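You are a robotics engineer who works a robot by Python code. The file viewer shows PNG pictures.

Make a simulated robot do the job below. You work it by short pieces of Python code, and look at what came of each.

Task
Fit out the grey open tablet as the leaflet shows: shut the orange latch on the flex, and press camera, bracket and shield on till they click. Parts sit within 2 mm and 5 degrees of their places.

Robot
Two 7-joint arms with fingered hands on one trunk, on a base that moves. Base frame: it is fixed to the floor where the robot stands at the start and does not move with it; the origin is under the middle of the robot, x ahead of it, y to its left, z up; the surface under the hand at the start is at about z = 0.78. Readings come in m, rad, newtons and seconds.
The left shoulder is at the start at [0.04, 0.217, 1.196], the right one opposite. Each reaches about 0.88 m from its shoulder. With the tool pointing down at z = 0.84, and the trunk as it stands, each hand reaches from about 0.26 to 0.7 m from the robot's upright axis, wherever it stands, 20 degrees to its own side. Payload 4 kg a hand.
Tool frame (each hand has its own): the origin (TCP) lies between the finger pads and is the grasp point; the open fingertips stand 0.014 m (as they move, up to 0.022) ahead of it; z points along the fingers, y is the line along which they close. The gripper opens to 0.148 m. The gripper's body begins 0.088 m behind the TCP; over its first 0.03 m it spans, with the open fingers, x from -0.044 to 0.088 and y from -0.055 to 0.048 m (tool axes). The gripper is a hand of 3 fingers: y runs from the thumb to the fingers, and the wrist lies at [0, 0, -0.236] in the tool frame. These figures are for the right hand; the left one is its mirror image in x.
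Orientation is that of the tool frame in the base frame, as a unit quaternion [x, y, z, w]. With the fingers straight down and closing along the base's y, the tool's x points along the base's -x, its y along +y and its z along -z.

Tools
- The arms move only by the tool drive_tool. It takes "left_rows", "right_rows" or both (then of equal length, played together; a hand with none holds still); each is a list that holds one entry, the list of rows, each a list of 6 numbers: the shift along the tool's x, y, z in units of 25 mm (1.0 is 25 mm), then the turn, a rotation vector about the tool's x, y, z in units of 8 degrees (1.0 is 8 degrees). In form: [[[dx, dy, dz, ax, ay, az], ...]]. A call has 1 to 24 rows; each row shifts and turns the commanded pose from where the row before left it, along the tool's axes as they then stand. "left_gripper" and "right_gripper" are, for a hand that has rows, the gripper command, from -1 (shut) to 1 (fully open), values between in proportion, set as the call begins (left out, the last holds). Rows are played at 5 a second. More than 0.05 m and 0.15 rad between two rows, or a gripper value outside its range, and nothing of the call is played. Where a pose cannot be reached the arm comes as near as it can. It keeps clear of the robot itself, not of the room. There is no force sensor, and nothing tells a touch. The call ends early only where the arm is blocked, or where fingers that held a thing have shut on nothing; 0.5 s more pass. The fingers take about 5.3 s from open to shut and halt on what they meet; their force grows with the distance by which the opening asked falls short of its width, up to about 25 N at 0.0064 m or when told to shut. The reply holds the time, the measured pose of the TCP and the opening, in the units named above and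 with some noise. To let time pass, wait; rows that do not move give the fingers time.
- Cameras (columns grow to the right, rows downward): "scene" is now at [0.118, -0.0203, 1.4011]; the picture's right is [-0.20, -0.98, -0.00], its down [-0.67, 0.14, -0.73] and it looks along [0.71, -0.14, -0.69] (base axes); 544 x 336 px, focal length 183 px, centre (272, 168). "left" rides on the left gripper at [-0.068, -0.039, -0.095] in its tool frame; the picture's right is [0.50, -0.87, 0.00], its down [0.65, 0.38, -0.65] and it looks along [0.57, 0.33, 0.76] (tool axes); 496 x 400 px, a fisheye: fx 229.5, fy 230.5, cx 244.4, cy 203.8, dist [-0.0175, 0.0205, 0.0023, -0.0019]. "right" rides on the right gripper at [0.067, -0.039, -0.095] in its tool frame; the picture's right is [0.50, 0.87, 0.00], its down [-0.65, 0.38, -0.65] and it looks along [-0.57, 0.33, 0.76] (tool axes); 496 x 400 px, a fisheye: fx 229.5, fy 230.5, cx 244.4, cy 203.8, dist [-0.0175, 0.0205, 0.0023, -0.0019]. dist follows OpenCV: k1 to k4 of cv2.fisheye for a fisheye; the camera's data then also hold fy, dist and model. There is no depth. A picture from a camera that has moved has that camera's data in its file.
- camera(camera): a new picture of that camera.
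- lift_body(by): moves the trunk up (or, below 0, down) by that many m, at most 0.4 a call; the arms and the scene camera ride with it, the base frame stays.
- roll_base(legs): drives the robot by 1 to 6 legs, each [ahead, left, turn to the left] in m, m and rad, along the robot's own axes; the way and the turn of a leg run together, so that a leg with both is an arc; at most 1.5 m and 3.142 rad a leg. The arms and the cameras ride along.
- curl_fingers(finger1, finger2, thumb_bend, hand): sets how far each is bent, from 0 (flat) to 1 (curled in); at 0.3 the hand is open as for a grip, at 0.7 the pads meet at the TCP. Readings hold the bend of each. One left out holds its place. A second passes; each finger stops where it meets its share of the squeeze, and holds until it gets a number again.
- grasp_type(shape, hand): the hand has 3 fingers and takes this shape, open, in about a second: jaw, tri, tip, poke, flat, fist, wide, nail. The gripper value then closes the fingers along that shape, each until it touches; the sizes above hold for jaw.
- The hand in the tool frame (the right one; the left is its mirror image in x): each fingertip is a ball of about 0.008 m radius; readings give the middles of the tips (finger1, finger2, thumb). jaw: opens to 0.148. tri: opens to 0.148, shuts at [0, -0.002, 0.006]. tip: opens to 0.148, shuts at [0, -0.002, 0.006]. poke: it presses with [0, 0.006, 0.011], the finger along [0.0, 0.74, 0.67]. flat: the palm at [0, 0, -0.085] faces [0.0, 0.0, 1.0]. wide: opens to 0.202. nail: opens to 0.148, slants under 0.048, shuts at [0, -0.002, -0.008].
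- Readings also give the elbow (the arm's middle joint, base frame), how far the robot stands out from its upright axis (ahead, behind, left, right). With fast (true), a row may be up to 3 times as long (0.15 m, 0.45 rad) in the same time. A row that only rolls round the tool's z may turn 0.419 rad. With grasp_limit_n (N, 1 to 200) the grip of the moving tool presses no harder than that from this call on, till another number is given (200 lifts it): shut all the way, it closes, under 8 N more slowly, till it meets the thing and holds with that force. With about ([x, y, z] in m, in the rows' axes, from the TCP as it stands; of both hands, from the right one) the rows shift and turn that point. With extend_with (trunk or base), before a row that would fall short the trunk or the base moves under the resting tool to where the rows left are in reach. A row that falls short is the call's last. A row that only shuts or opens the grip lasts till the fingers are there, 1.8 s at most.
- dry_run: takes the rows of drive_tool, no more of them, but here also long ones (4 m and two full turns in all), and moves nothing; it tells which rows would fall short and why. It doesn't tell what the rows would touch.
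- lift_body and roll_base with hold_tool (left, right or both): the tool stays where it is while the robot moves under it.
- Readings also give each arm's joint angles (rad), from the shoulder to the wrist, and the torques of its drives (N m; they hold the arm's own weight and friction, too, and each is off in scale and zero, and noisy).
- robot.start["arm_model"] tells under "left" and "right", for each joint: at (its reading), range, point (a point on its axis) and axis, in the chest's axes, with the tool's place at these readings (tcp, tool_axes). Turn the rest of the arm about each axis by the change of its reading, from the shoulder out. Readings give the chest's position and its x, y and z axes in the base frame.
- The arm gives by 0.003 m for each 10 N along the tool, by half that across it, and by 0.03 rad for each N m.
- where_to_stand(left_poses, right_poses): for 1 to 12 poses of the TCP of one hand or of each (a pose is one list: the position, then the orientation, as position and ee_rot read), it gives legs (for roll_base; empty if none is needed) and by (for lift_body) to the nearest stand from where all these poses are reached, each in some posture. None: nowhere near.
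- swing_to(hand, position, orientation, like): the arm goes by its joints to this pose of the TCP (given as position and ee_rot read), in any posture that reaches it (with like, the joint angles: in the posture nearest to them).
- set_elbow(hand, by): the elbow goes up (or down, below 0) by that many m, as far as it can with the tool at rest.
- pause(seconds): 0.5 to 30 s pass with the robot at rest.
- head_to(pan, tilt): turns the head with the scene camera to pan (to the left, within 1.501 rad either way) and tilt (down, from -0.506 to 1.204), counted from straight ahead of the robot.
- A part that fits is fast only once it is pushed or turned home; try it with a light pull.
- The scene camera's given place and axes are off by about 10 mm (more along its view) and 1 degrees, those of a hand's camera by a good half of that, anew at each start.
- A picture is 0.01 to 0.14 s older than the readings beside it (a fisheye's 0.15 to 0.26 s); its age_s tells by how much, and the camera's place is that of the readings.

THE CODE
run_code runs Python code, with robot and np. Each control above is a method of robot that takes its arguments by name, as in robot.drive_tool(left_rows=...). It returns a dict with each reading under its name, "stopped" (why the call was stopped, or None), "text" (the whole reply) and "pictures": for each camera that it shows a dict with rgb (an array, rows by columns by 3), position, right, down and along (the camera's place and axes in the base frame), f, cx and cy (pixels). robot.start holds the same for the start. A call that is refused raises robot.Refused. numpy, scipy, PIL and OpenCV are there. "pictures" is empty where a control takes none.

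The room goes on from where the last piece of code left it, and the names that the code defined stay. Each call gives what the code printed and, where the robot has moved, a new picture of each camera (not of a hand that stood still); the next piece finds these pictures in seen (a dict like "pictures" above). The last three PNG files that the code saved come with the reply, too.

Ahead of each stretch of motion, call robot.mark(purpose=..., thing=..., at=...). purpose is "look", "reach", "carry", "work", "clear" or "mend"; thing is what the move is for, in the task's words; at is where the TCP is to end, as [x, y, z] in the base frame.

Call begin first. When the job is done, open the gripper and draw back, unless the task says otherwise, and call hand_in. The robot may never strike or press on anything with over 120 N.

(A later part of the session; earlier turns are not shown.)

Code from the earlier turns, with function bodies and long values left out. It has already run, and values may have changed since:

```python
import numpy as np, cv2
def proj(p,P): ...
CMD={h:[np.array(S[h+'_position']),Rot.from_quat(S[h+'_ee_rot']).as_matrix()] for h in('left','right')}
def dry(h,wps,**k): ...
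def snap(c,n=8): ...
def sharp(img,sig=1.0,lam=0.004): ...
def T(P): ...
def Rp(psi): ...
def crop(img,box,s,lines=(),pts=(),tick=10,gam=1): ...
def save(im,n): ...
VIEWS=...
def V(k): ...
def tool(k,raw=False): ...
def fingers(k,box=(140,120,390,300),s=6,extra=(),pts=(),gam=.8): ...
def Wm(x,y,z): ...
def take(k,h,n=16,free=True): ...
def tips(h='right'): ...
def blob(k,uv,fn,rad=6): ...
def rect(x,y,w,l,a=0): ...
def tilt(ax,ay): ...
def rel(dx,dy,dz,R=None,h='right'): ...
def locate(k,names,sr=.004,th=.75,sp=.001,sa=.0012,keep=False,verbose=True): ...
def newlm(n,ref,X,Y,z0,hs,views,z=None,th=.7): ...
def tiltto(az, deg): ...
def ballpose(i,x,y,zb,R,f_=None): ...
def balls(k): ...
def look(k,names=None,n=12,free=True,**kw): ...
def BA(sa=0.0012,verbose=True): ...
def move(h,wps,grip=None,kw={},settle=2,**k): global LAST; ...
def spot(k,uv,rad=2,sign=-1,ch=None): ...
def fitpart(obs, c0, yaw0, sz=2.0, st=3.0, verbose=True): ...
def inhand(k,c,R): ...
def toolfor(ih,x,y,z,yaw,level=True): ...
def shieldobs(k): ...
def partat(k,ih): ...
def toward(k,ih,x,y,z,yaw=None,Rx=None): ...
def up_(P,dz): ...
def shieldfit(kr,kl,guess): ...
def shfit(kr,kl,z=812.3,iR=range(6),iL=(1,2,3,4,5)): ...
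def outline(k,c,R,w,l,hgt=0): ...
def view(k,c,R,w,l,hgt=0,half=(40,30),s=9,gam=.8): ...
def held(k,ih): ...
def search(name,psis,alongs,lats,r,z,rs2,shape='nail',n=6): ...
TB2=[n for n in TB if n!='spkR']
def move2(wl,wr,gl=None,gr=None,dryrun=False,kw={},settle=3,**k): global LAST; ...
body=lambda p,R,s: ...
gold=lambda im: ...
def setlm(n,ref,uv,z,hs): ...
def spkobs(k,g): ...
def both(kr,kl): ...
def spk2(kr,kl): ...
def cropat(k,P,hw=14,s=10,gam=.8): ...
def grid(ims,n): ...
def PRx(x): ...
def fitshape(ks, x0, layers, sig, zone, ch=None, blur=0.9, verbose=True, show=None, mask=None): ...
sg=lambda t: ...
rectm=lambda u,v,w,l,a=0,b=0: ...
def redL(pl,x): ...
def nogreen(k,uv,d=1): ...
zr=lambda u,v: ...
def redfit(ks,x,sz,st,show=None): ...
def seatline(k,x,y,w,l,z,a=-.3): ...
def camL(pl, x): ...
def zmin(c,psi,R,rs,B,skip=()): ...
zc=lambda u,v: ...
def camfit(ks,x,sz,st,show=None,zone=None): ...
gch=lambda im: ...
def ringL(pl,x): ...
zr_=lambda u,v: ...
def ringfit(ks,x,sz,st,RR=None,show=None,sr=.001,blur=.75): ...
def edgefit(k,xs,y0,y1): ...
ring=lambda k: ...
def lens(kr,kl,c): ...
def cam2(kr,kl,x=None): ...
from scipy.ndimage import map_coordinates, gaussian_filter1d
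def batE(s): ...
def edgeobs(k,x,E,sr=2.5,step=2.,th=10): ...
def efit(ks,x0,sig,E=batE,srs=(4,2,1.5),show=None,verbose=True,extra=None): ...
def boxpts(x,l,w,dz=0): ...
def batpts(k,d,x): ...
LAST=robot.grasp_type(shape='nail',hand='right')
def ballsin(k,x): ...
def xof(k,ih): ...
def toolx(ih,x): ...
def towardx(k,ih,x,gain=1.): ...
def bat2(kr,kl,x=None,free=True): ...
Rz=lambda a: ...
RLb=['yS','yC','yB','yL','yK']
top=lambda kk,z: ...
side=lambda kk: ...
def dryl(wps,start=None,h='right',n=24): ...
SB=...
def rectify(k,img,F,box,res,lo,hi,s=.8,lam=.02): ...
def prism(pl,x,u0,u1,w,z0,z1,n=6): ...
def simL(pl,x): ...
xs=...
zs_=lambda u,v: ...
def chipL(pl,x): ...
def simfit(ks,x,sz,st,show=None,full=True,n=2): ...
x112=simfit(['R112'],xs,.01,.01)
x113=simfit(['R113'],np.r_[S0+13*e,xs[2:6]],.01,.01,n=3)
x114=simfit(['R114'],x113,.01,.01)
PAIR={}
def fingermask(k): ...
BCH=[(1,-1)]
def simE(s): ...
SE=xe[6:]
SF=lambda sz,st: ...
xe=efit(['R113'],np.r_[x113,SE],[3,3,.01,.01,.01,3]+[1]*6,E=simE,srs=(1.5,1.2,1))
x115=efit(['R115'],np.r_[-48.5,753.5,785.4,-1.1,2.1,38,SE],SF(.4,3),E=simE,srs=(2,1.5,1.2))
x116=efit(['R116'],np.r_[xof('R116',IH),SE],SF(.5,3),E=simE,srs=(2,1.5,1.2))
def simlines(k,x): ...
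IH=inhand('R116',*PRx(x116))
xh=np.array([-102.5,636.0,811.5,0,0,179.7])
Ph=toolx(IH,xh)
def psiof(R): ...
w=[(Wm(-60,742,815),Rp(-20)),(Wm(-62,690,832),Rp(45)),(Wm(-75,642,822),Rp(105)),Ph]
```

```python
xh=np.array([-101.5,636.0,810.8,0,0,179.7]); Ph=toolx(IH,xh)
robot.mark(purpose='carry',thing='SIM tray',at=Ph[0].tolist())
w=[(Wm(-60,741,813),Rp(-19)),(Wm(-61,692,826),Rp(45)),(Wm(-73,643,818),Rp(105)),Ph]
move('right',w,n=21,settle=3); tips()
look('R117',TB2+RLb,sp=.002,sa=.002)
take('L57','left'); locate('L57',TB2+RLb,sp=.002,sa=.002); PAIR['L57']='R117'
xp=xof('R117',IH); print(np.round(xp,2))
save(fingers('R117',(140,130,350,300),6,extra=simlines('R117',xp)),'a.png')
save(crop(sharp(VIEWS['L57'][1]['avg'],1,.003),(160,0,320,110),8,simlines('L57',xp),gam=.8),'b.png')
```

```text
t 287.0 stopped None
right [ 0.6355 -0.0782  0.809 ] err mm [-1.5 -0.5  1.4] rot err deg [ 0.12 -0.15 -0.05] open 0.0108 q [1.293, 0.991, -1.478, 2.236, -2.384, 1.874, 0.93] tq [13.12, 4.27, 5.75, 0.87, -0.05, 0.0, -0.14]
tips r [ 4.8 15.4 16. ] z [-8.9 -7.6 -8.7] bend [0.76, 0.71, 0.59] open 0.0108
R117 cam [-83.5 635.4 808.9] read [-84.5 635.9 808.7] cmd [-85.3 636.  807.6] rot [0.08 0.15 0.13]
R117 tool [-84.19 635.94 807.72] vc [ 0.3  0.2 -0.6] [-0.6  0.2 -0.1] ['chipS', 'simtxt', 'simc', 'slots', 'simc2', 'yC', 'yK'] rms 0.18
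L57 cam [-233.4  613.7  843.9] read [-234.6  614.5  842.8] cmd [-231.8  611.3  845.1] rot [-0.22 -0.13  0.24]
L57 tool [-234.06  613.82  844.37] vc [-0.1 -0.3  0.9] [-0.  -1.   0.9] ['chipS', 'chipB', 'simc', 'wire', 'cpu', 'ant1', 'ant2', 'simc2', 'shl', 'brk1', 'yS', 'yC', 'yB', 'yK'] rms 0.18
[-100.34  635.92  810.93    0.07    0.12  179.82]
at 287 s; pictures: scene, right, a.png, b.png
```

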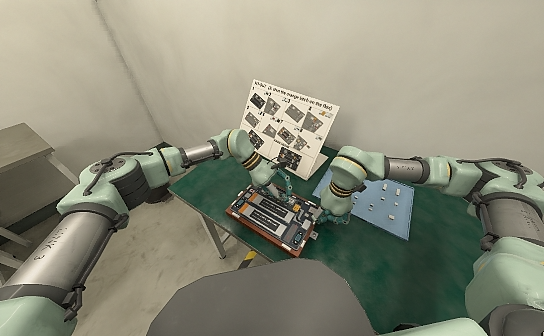

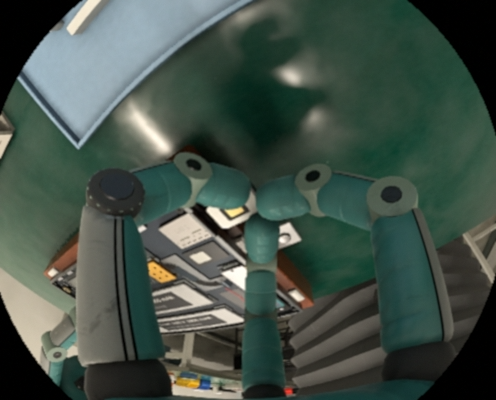

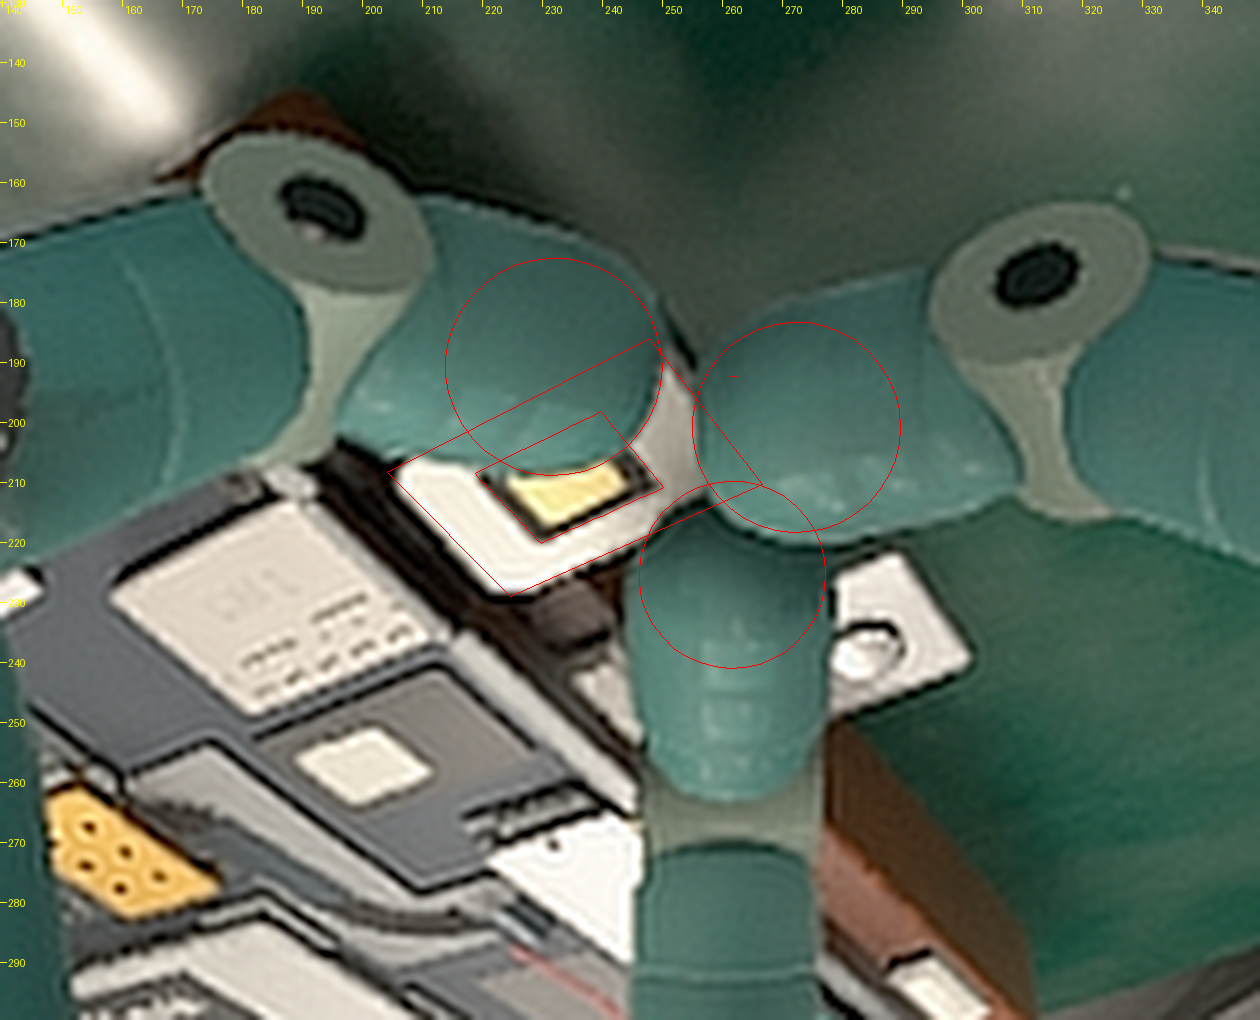

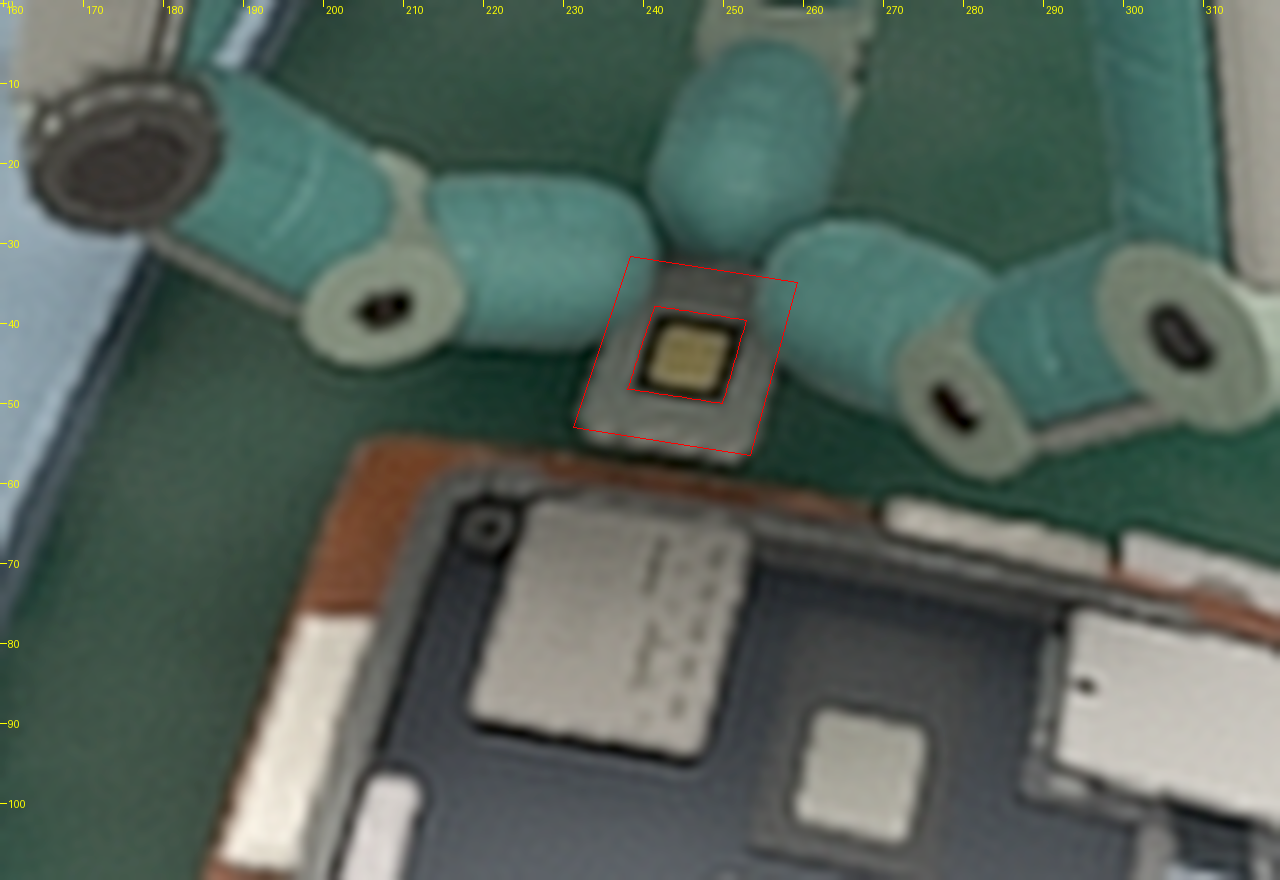

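```python
BCH[0]=(0,-1)
print(SF(1,1))
def simE2(s):
    uf,w=s[4],s[5]/2
    return simE(s)+[((-12,-w),(uf-2,-w),(0,-1),*BCH[0])]
x117=efit(['R117','L57'],np.r_[xp,SE],SF(3,3),E=simE2,srs=(2.5,1.5,1.2))
x117b=efit(['R117','L57'],np.r_[xp,SE],[3,3,3,3,3,3,.3,.3,.3,.3,.3,.4],E=simE2,srs=(2.5,1.5,1.2))
def cageE(s):
    a,b=s[0]/2,s[1]/2
    return [((-a+1,b),(a-3,b),(0,1),0,-1),((-a+1,-b),(a-3,-b),(0,-1),0,-1),((-a,-b+1),(-a,b-1),(-1,0),0,-1),((a,-b+1),(a,b-1),(1,0),0,-1)]
for ks in (['R117','L57'],['R110','L57'],['R110','R117'],['R110','R117','L57']):
    xc=efit(ks,[-136.2,636,810.5,0,0,0,26.5,21],[3,3,3,.01,.01,2,1,1],E=cageE,srs=(2.5,1.5,1.2))
save(fingers('R117',(150,170,290,270),9,extra=simlines('R117',x117b)+[proj(V('R117'),boxpts(xc,xc[6],xc[7]))],gam=.6),'a.png')
save(crop(sharp(VIEWS['L57'][1]['avg'],1,.003),(200,15,290,105),11,simlines('L57',x117b)+[proj(V('L57'),boxpts(xc,xc[6],xc[7]))],gam=.8),'b.png')
save(crop(sharp(VIEWS['R110'][1]['avg'],1,.003),(210,75,340,160),10,[proj(V('R110'),boxpts(xc,xc[6],xc[7]))],gam=.6),'c.png')
```

```text
[3, 3, 1, 1, 1, 5, 0.001, 0.001, 0.001, 0.001, 0.001, 0.001]
efit [-100.83  635.82  810.84   -0.68    1.03  179.43    8.57    6.8    12.76    9.77   12.78   17.99] {'R117': (73, 0.19), 'L57': (121, 0.11)} sd [0.04 0.03 0.05 0.48 0.41 0.32]
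efit [-100.71  635.83  810.75   -1.62   -0.16  179.42    8.84    6.78   12.92    9.89   13.31   18.03] {'R117': (72, 0.15), 'L57': (123, 0.1)} sd [0.04 0.03 0.05 0.48 0.31 0.31]
efit [-135.53  635.96  809.62   -0.      0.     -0.31   27.24   21.9 ] {'R117': (72, 0.1), 'L57': (106, 0.1)} sd [0.03 0.03 0.04 0.01 0.01 0.18]
efit [-135.93  635.99  809.96    0.     -0.     -0.38   26.48   21.4 ] {'R110': (104, 0.1), 'L57': (104, 0.2)} sd [0.03 0.02 0.02 0.01 0.01 0.12]
efit [-135.12  636.02  810.08    0.      0.     -0.34   27.35   21.25] {'R110': (81, 0.09), 'R117': (74, 0.02)} sd [0.09 0.02 0.06 0.01 0.01 0.12]
efit [-135.47  635.95  809.8     0.      0.     -0.38   27.45   21.5 ] {'R110': (81, 0.12), 'R117': (74, 0.09), 'L57': (106, 0.2)} sd [0.04 0.02 0.03 0.01 0.01 0.11]
at 287 s; pictures: a.png, b.png, c.png
```

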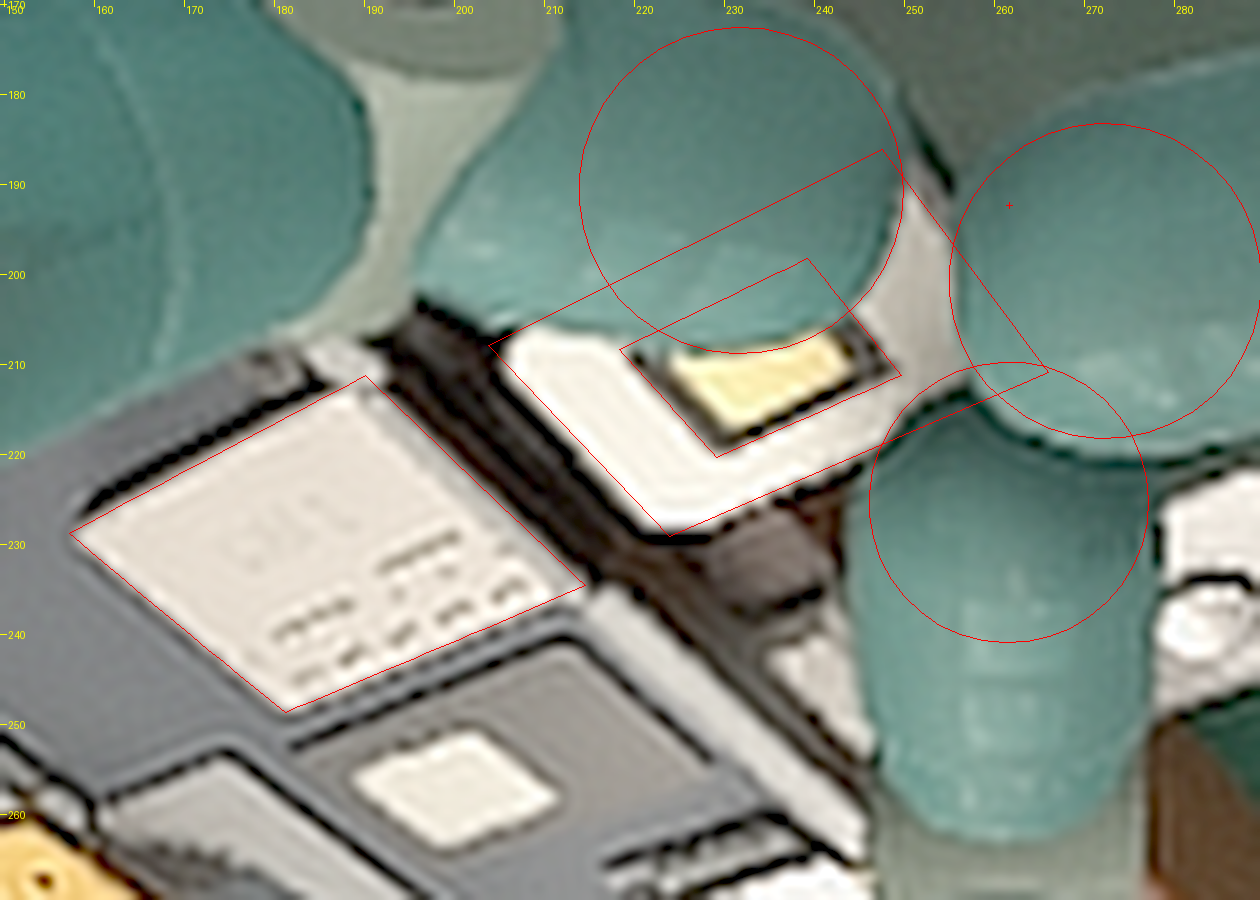

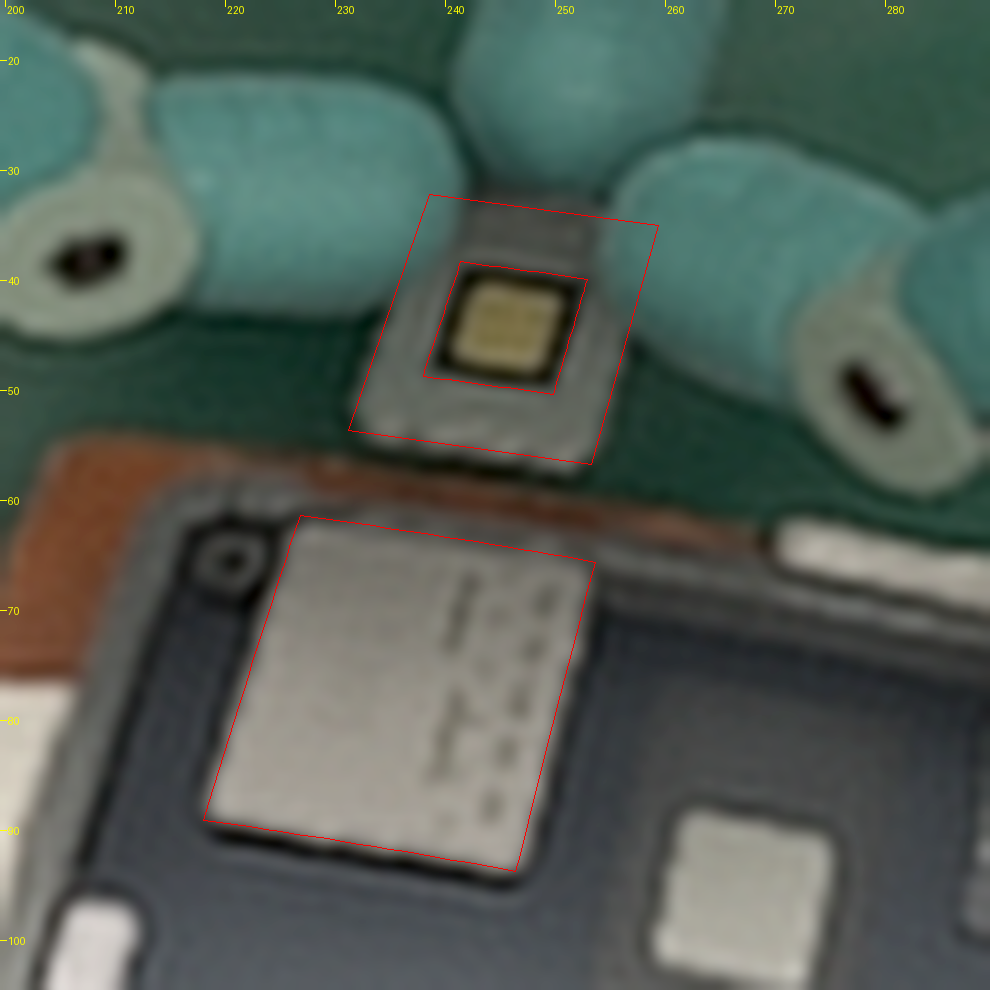

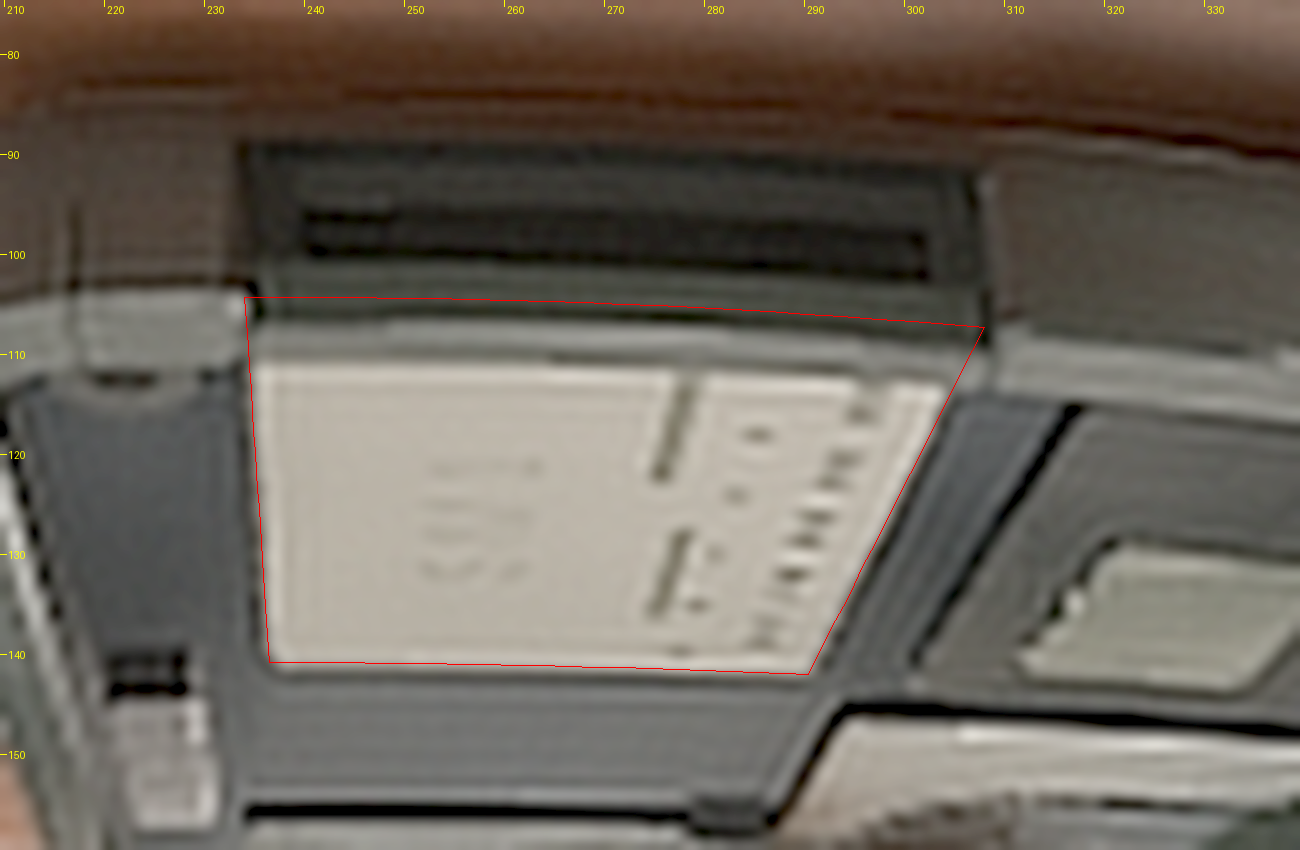

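```python
def slotlines(k,z0=807.1,z1=809.2,X=-120.8):
    f=lambda q:proj(V(k),np.array([Wm(*p) for p in q]))
    return [f([(X,626.8,z0),(X,645.2,z0),(X,645.2,z1),(X,626.8,z1),(X,626.8,z0)])]
p=snap('right',48); A117=p['avg']
im=np.clip(sharp(A117,1,.002).astype(float)*3,0,255).astype(np.uint8)
save(crop(im,(180,195,240,255),16,slotlines('R117'),gam=.8),'a.png')
save(crop(im,(180,195,240,255),16,gam=.8),'b.png')
# profile across the face
for k,A in(('R117',A117),('R110',VIEWS['R110'][1]['avg'])):
    S=sharp(A,1,.002).astype(float).mean(2); zs=np.arange(803,813.1,.25)
    pr=[np.mean([map_coordinates(S,proj(V(k),Wm(-120.8,y,z))[::-1,None],order=3)[0] for y in np.arange(630,642,.5)]) for z in zs]
    print(k,[(z,int(v)) for z,v in zip(zs.tolist(),pr)])
```

```text
R117 [(803.0, 11), (803.25, 17), (803.5, 21), (803.75, 24), (804.0, 24), (804.25, 20), (804.5, 15), (804.75, 11), (805.0, 8), (805.25, 7), (805.5, 8), (805.75, 8), (806.0, 8), (806.25, 6), (806.5, 4), (806.75, 1), (807.0, 0), (807.25, 0), (807.5, 1), (807.75, 5), (808.0, 9), (808.25, 13), (808.5, 14), (808.75, 13), (809.0, 9), (809.25, 4), (809.5, 0), (809.75, 0), (810.0, 5), (810.25, 17), (810.5, 37), (810.75, 63), (811.0, 90), (811.25, 116), (811.5, 137), (811.75, 151), (812.0, 158), (812.25, 160), (812.5, 158), (812.75, 158), (813.0, 160)]
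R110 [(803.0, 10), (803.25, 17), (803.5, 18), (803.75, 15), (804.0, 14), (804.25, 17), (804.5, 17), (804.75, 12), (805.0, 8), (805.25, 9), (805.5, 13), (805.75, 18), (806.0, 20), (806.25, 18), (806.5, 18), (806.75, 18), (807.0, 14), (807.25, 8), (807.5, 6), (807.75, 7), (808.0, 7), (808.25, 9), (808.5, 8), (808.75, 2), (809.0, 6), (809.25, 21), (809.5, 33), (809.75, 29), (810.0, 28), (810.25, 34), (810.5, 24), (810.75, 10), (811.0, 34), (811.25, 80), (811.5, 100), (811.75, 90), (812.0, 67), (812.25, 56), (812.5, 95), (812.75, 156), (813.0, 159)]
at 287 s; pictures: a.png, b.png
```

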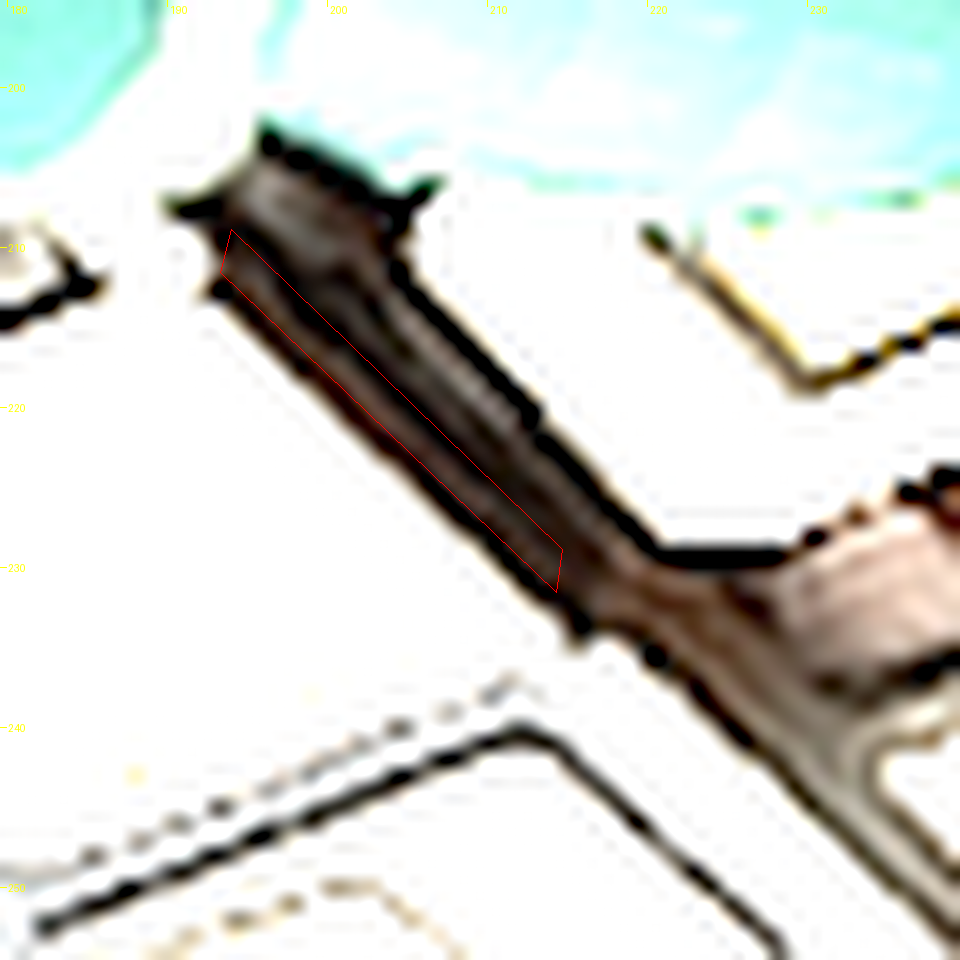

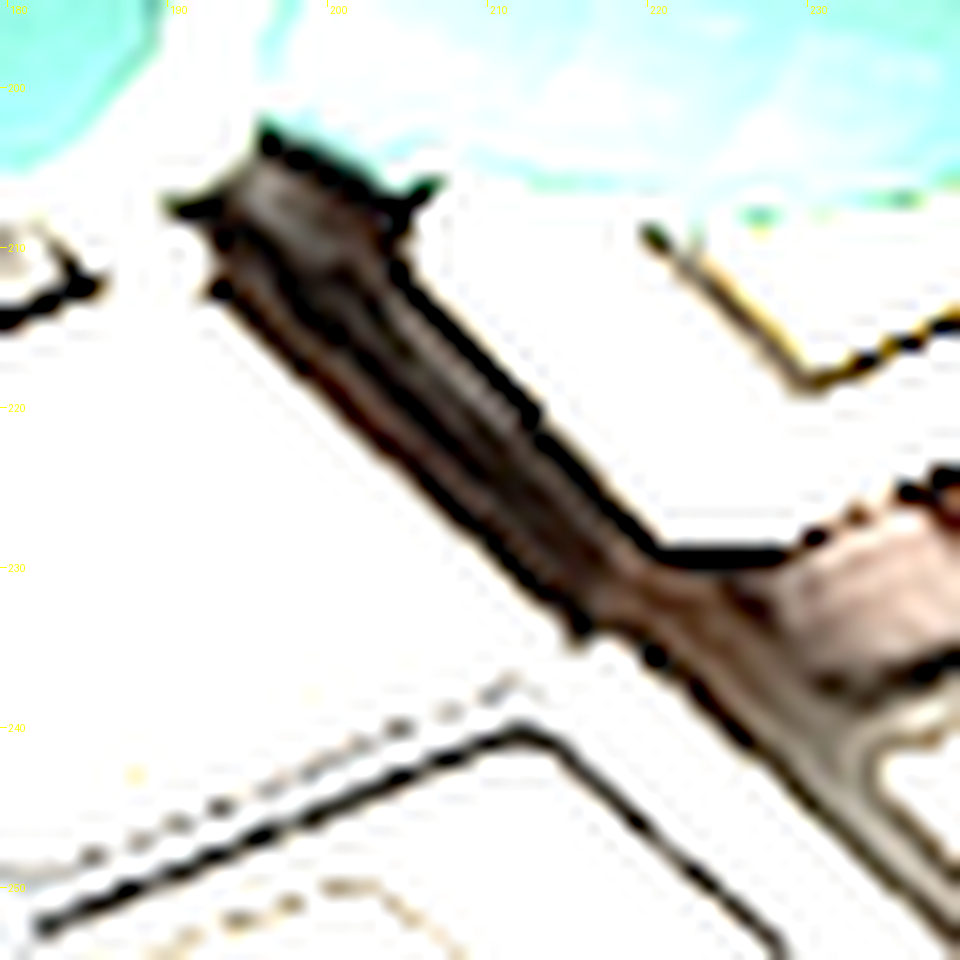

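```python
x117m=np.array([-100.77,635.83,810.8,-0.6,0.3,179.5])
IH=inhand('R117',*PRx(x117m))
P=towardx('R117',IH,[-106.3,636.0,808.95,0,0,179.65],gain=.8)
print(np.round(T(P[0]-CMD['right'][0])*1e3,2))
move('right',[P],n=3,settle=3); tips()
def simlook(kr,kl,show=True):
    look(kr,TB2+RLb,sp=.002,sa=.002); take(kl,'left'); locate(kl,TB2+RLb,sp=.002,sa=.002); PAIR[kl]=kr
    xp=xof(kr,IH); print('pred',np.round(xp,2))
    x=efit([kr,kl],np.r_[xp,SE],SF(3,3),E=simE2,srs=(2.5,1.5,1.2))
    xb=efit([kr,kl],np.r_[xp,x117b[6:]],SF(3,3),E=simE2,srs=(2.5,1.5,1.2))
    save(fingers(kr,(150,170,290,270),9,extra=simlines(kr,xb)+slotlines(kr),gam=.6),'a.png')
    save(crop(sharp(VIEWS[kl][1]['avg'],1,.003),(190,15,300,105),11,simlines(kl,xb),gam=.8),'b.png')
    return xb
x118=simlook('R118','L58')
```

```text
[-5.28  0.24 -1.74]
t 288.6 stopped None
right [ 0.6379 -0.072   0.8078] err mm [-0.6  0.7  1.9] rot err deg [ 0.36 -0.08  0.05] open 0.0111 q [1.297, 0.972, -1.484, 2.222, -2.393, 1.881, 0.93] tq [13.44, 3.06, 5.59, 0.66, -0.16, -0.04, -0.15]
tips r [ 5.7 15.4 16. ] z [-10.4  -7.6  -8.7] bend [0.76, 0.71, 0.59] open 0.0111
R118 cam [-90.7 636.9 807.7] read [-91.1 636.7 807.5] cmd [-90.6 636.2 805.9] rot [-0.06  0.42  0.08]
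R118 tool [-90.43 636.61 807.22] vc [0.3 0.  0.3] [-0.4 -0.2  0.4] ['chipS', 'simtxt', 'simc', 'slots', 'simc2', 'yC', 'yK'] rms 0.18
L58 cam [-233.5  613.7  843.9] read [-234.7  614.6  842.8] cmd [-231.8  611.3  845.1] rot [-0.22 -0.13  0.24]
L58 tool [-234.07  613.8   844.44] vc [-0.1 -0.4  1. ] [-0.3 -1.5  0.6] ['chipS', 'chipB', 'simc', 'wire', 'cpu', 'ant1', 'ant2', 'simc2', 'shl', 'brk1', 'yS', 'yC', 'yB', 'yK'] rms 0.2
pred [-107.01  636.43  810.3    -0.12    0.28  179.63]
efit [-107.16  636.62  810.3     0.15    0.97  178.84    8.57    6.8    12.76    9.77   12.78   17.99] {'R118': (71, 0.1), 'L58': (119, 0.12)} sd [0.03 0.03 0.05 0.47 0.31 0.3 ]
efit [-106.9   636.62  810.22   -0.04    1.02  178.99    8.84    6.78   12.92    9.89   13.31   18.03] {'R118': (70, 0.2), 'L58': (118, 0.19)} sd [0.04 0.03 0.05 0.53 0.34 0.31]
Traceback (most recent call last):
  File "code197", line 14, in <module>
    x118=simlook('R118','L58')
  File "code197", line 11, in simlook
    save(fingers(kr,(150,170,290,270),9,extra=simlines(kr,xb)+slotlines(kr),gam=.6),'a.png')
         ~~~~~~~^^^^^^^^^^^^^^^^^^^^^^^^^^^^^^^^^^^^^^^^^^^^^^^^^^^^^^^^^^^^^^^^^^^
  File "code24", line 4, in fingers
    h,p=VIEWS[k]; tc=toolcam(h,CORR[h])
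                     ~~~~~~~^^^^^^^^^^^
  File "code15", line 12, in toolcam
    p=dict(S['pictures'][h]); t,R=CAMT[h]
           ~^^^^^^^^^^^^
IndexError: only integers, slices (`:`), ellipsis (`...`), numpy.newaxis (`None`) and integer or boolean arrays are valid indices
at 289 s; pictures: scene, right
```

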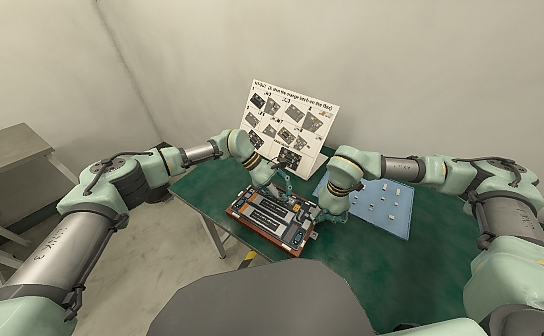

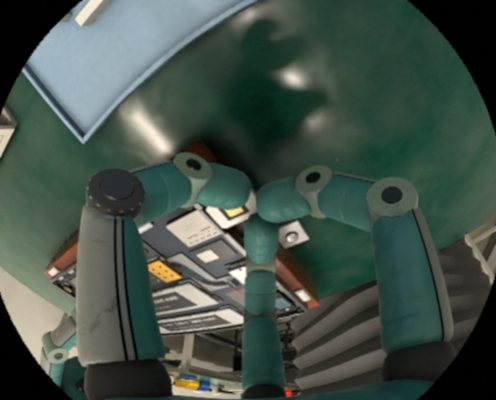

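```python
S=robot.start
move('right',[rel(0.2,-0.45,-1.05)],n=2,settle=3); tips()
x119=simlook('R119','L59')
```

```text
t 289.7 stopped None
right [ 0.6368 -0.0713  0.8054] err mm [-1.2  1.5  0.6] rot err deg [ 0.36 -0.08  0.05] open 0.0113 q [1.292, 0.969, -1.485, 2.222, -2.398, 1.876, 0.934] tq [14.22, 4.3, 5.88, 0.96, 0.02, 0.07, -0.24]
tips r [ 5.7 15.4 16. ] z [-10.4  -7.6  -8.7] bend [0.76, 0.71, 0.59] open 0.0113
R119 cam [-91.2 634.6 805.8] read [-91.5 635.4 805.1] cmd [-90.4 635.8 804.8] rot [-0.07  0.28  0.31]
R119 tool [-91.19 635.74 804.2 ] vc [-0.3  0.5 -1. ] [-0.5  0.1 -0.2] ['chipS', 'simtxt', 'simc', 'slots', 'simc2', 'yC', 'yK'] rms 0.25
L59 cam [-233.5  613.7  843.9] read [-234.6  614.6  842.7] cmd [-231.8  611.3  845.1] rot [-0.22 -0.14  0.24]
L59 tool [-234.11  613.83  844.37] vc [-0.1 -0.4  0.9] [-0.2 -1.1  0.9] ['chipS', 'chipB', 'simc', 'wire', 'cpu', 'ant1', 'ant2', 'simc2', 'shl', 'brk1', 'yS', 'yC', 'yB'] rms 0.2
pred [-107.77  635.51  807.23   -0.14    0.13  179.83]
efit [-107.82  635.77  807.48    0.44    1.16  178.52    8.57    6.8    12.76    9.77   12.78   17.99] {'R119': (70, 0.11), 'L59': (101, 0.11)} sd [0.04 0.03 0.05 0.52 0.39 0.34]
efit [-107.71  635.79  807.4    -0.32   -0.16  178.78    8.84    6.78   12.92    9.89   13.31   18.03] {'R119': (70, 0.2), 'L59': (99, 0.1)} sd [0.04 0.03 0.05 0.56 0.39 0.34]
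at 290 s; pictures: scene, a.png, b.png
```

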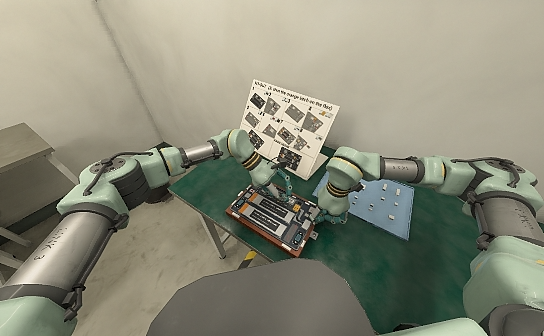

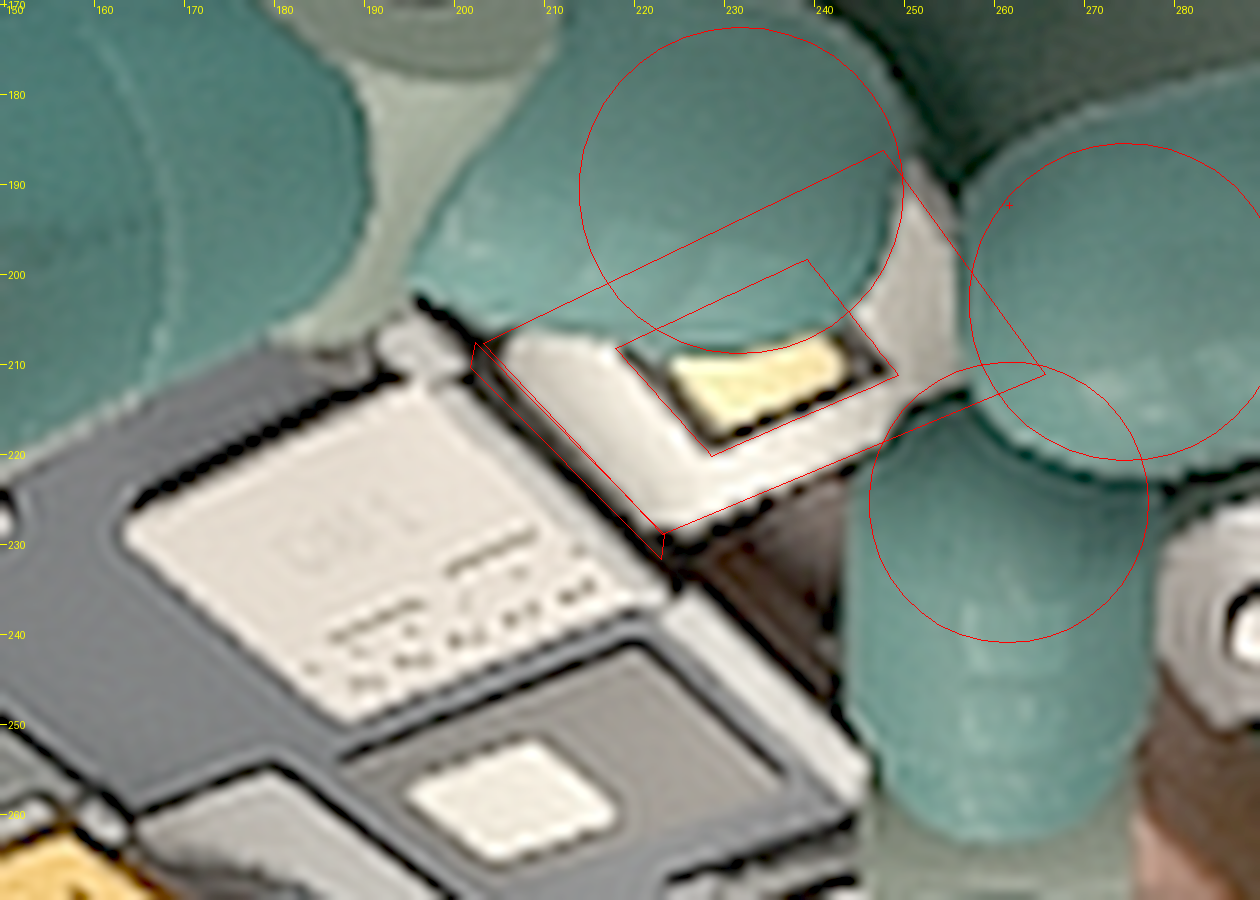

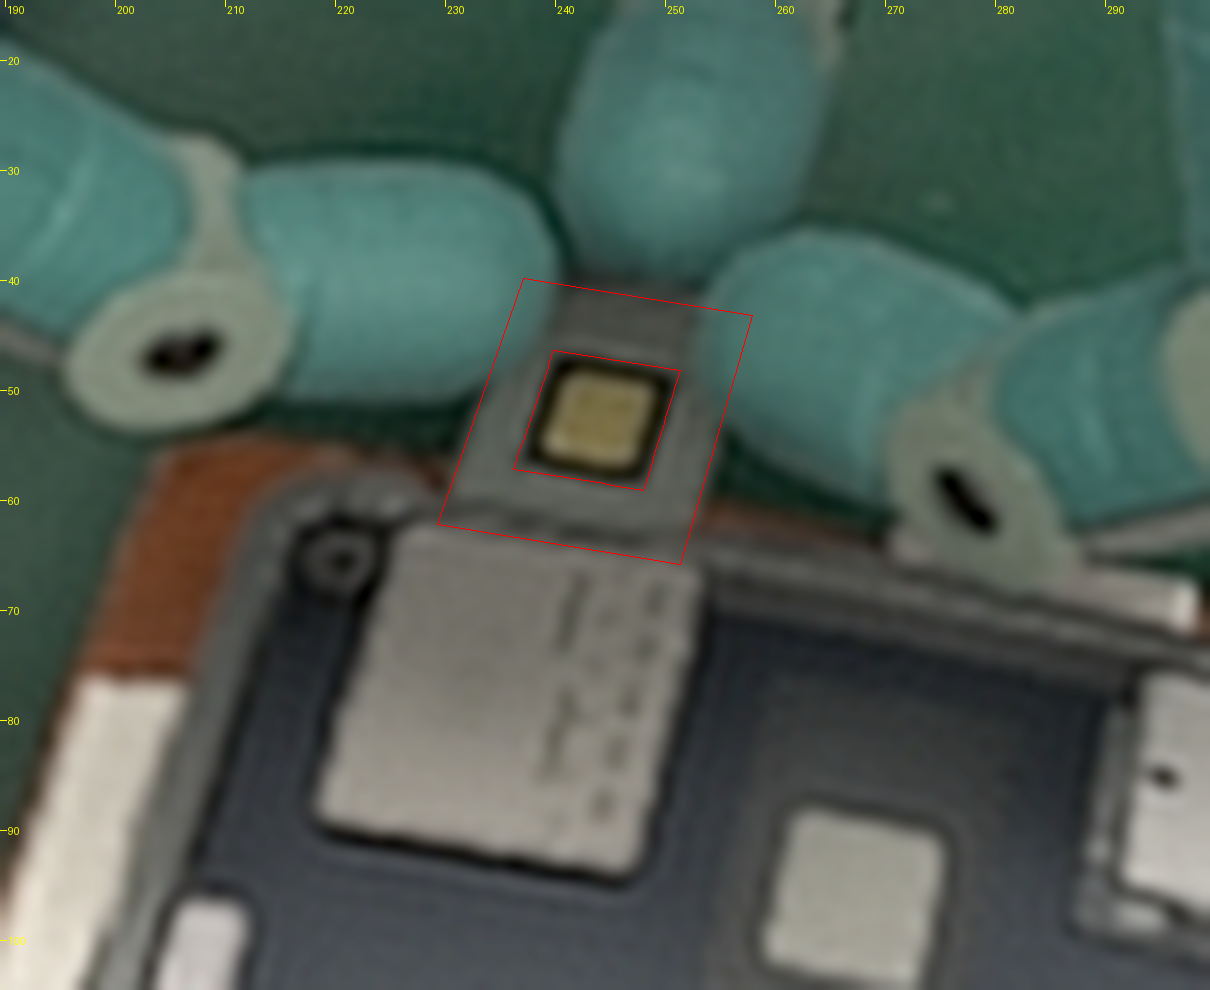

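```python
r_free=LAST
move('right',[(Wm(-91.1,635.8,805.8),CMD['right'][1])],n=4,settle=3); tips()
x120=simlook('R120','L60')
```

```text
t 291.2 stopped None
right [ 0.6378 -0.0702  0.8053] err mm [-0.4  1.9 -0.5] rot err deg [ 0.36 -0.08  0.05] open 0.0113 q [1.293, 0.969, -1.484, 2.222, -2.396, 1.878, 0.932] tq [14.06, 3.57, 5.71, 1.06, -0.06, 0.03, -0.18]
tips r [ 5.7 15.4 16. ] z [-10.4  -7.6  -8.7] bend [0.76, 0.71, 0.59] open 0.0113
R120 cam [-91.4 635.6 805.5] read [-92.8 636.1 805. ] cmd [-91.1 635.8 805.8] rot [-0.04  0.43  0.26]
R120 tool [-92.07 635.6  804.13] vc [-0.5 -0.2 -1.3] [-0.4 -0.3  0.3] ['chipS', 'simtxt', 'simc', 'slots', 'simc2', 'yC'] rms 0.1
L60 cam [-233.5  613.7  843.9] read [-234.7  614.6  842.8] cmd [-231.8  611.3  845.1] rot [-0.22 -0.13  0.24]
L60 tool [-234.14  613.85  844.41] vc [-0.1 -0.3  0.9] [-0.3 -1.1  0.9] ['chipS', 'chipB', 'simc', 'wire', 'cpu', 'ant1', 'ant2', 'simc2', 'shl', 'brk1', 'yS', 'yC', 'yB'] rms 0.2
pred [-108.65  635.37  807.21   -0.09    0.3   179.81]
efit [-108.16  636.15  808.34    2.44    1.54  178.55    8.57    6.8    12.76    9.77   12.78   17.99] {'R120': (73, 0.18), 'L60': (100, 0.11)} sd [0.04 0.03 0.05 0.48 0.39 0.31]
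efit [-107.96  636.17  808.22    1.63    0.68  178.85    8.84    6.78   12.92    9.89   13.31   18.03] {'R120': (72, 0.15), 'L60': (96, 0.1)} sd [0.05 0.03 0.05 0.5  0.42 0.31]
at 291 s; pictures: scene, a.png, b.png
```

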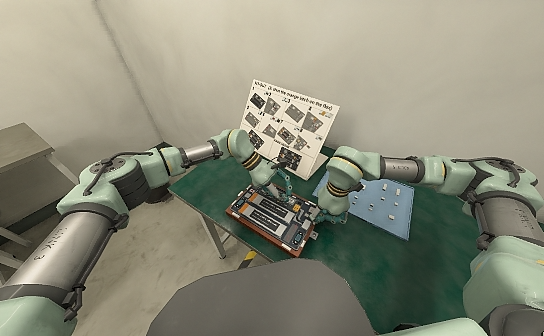

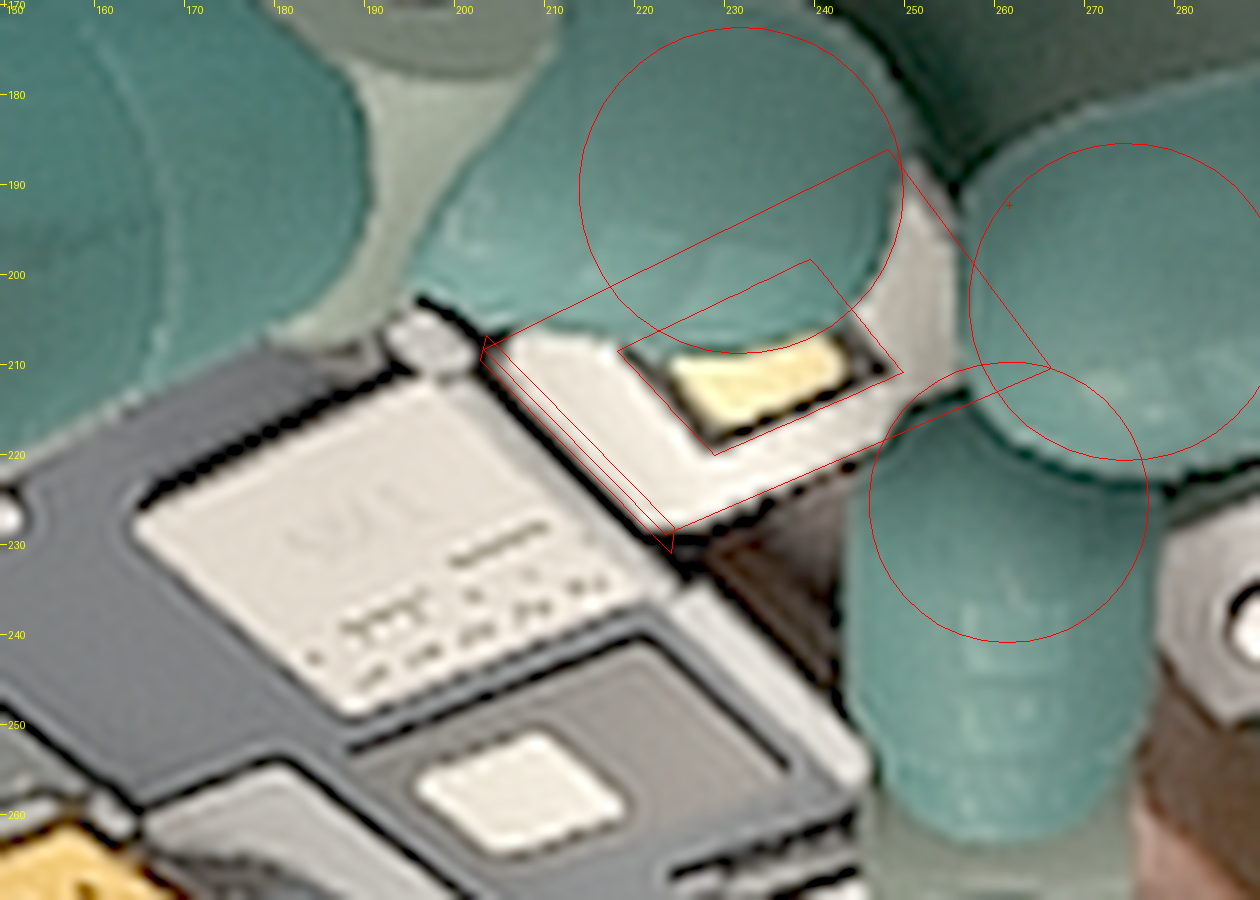

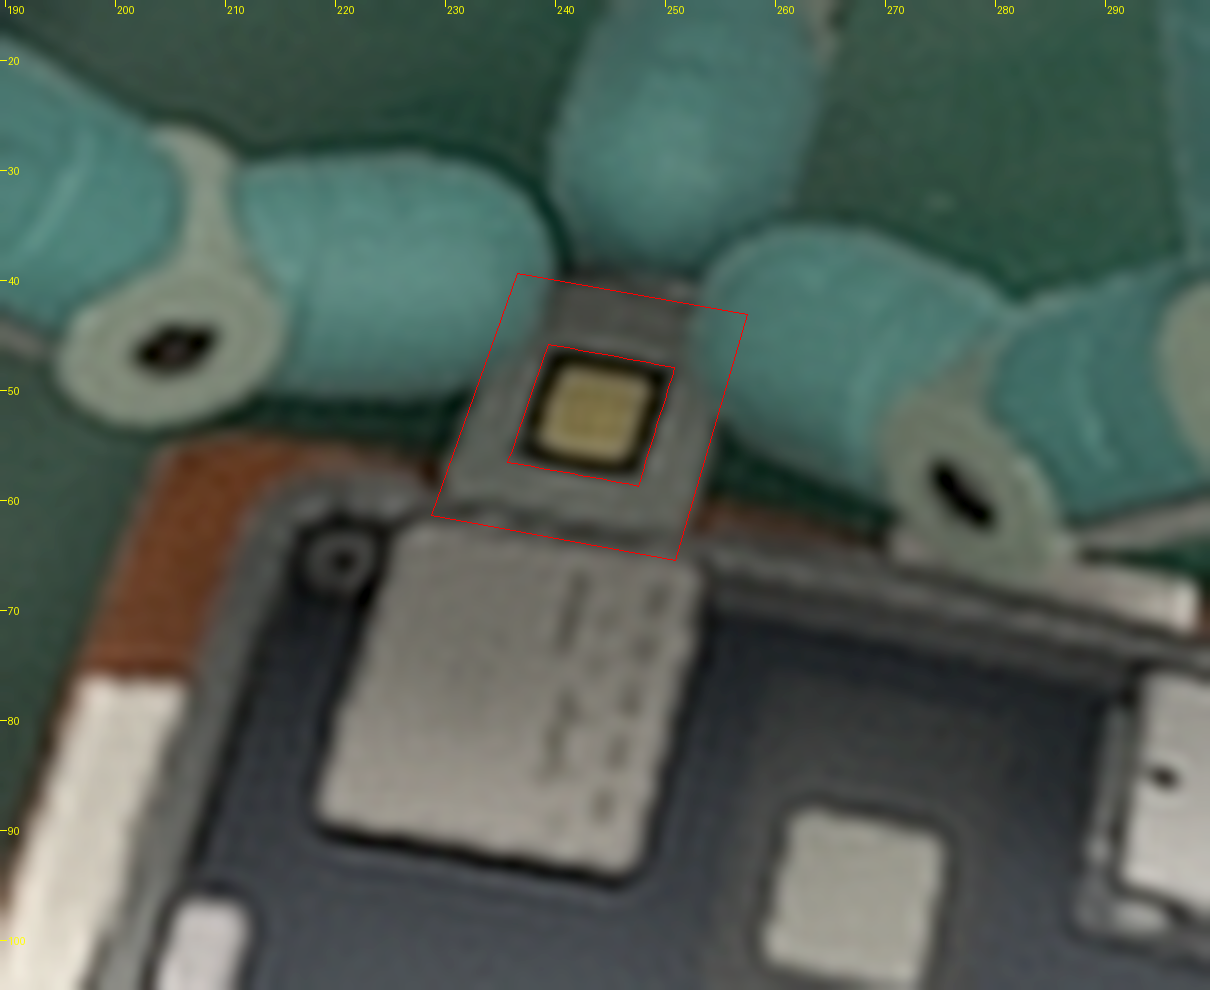

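```python
move('right',[rel(-0.1,-0.2,0.55)],n=3,settle=3); tips()
x121=simlook('R121','L61')
```

```text
t 292.5 stopped None
right [ 0.6387 -0.072   0.806 ] err mm [ 0.6 -0.  -0.3] rot err deg [ 0.36 -0.08  0.05] open 0.0112 q [1.295, 0.967, -1.484, 2.217, -2.395, 1.88, 0.93] tq [13.91, 3.58, 5.8, 0.81, -0.13, 0.0, -0.17]
tips r [ 5.7 15.4 16.1] z [-10.4  -7.6  -8.9] bend [0.76, 0.71, 0.59] open 0.0112
R121 cam [-91.9 636.1 805.5] read [-91.3 637.4 805.7] cmd [-91.2 635.6 806.4] rot [-0.01  0.37  0.19]
R121 tool [-91.94 637.27 805.87] vc [-0.4  0.9  0.1] [ 0.3 -2.2  0.3] ['chipS', 'simtxt', 'simc', 'ant2', 'slots', 'simc2', 'yC'] rms 0.26
L61 cam [-233.5  613.7  843.9] read [-234.6  614.6  842.8] cmd [-231.8  611.3  845.1] rot [-0.22 -0.14  0.24]
L61 tool [-234.1   613.84  844.35] vc [-0.1 -0.4  0.9] [-0.1 -1.4  0.9] ['chipS', 'chipB', 'simc', 'wire', 'cpu', 'ant1', 'ant2', 'simc2', 'shl', 'brk1', 'yS', 'yC', 'yB', 'yK'] rms 0.2
pred [-108.52  637.05  808.95    0.03    0.3   179.74]
efit [-108.7   636.88  808.72    0.69   -1.05  179.69    8.57    6.8    12.76    9.77   12.78   17.99] {'R121': (70, 0.2), 'L61': (101, 0.1)} sd [0.04 0.03 0.05 0.55 0.38 0.36]
efit [-108.8   636.87  808.79    1.72    1.14  178.98    8.84    6.78   12.92    9.89   13.31   18.03] {'R121': (56, 0.15), 'L61': (98, 0.1)} sd [0.04 0.03 0.05 0.58 0.47 0.36]
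at 293 s; pictures: scene, a.png, b.png
```

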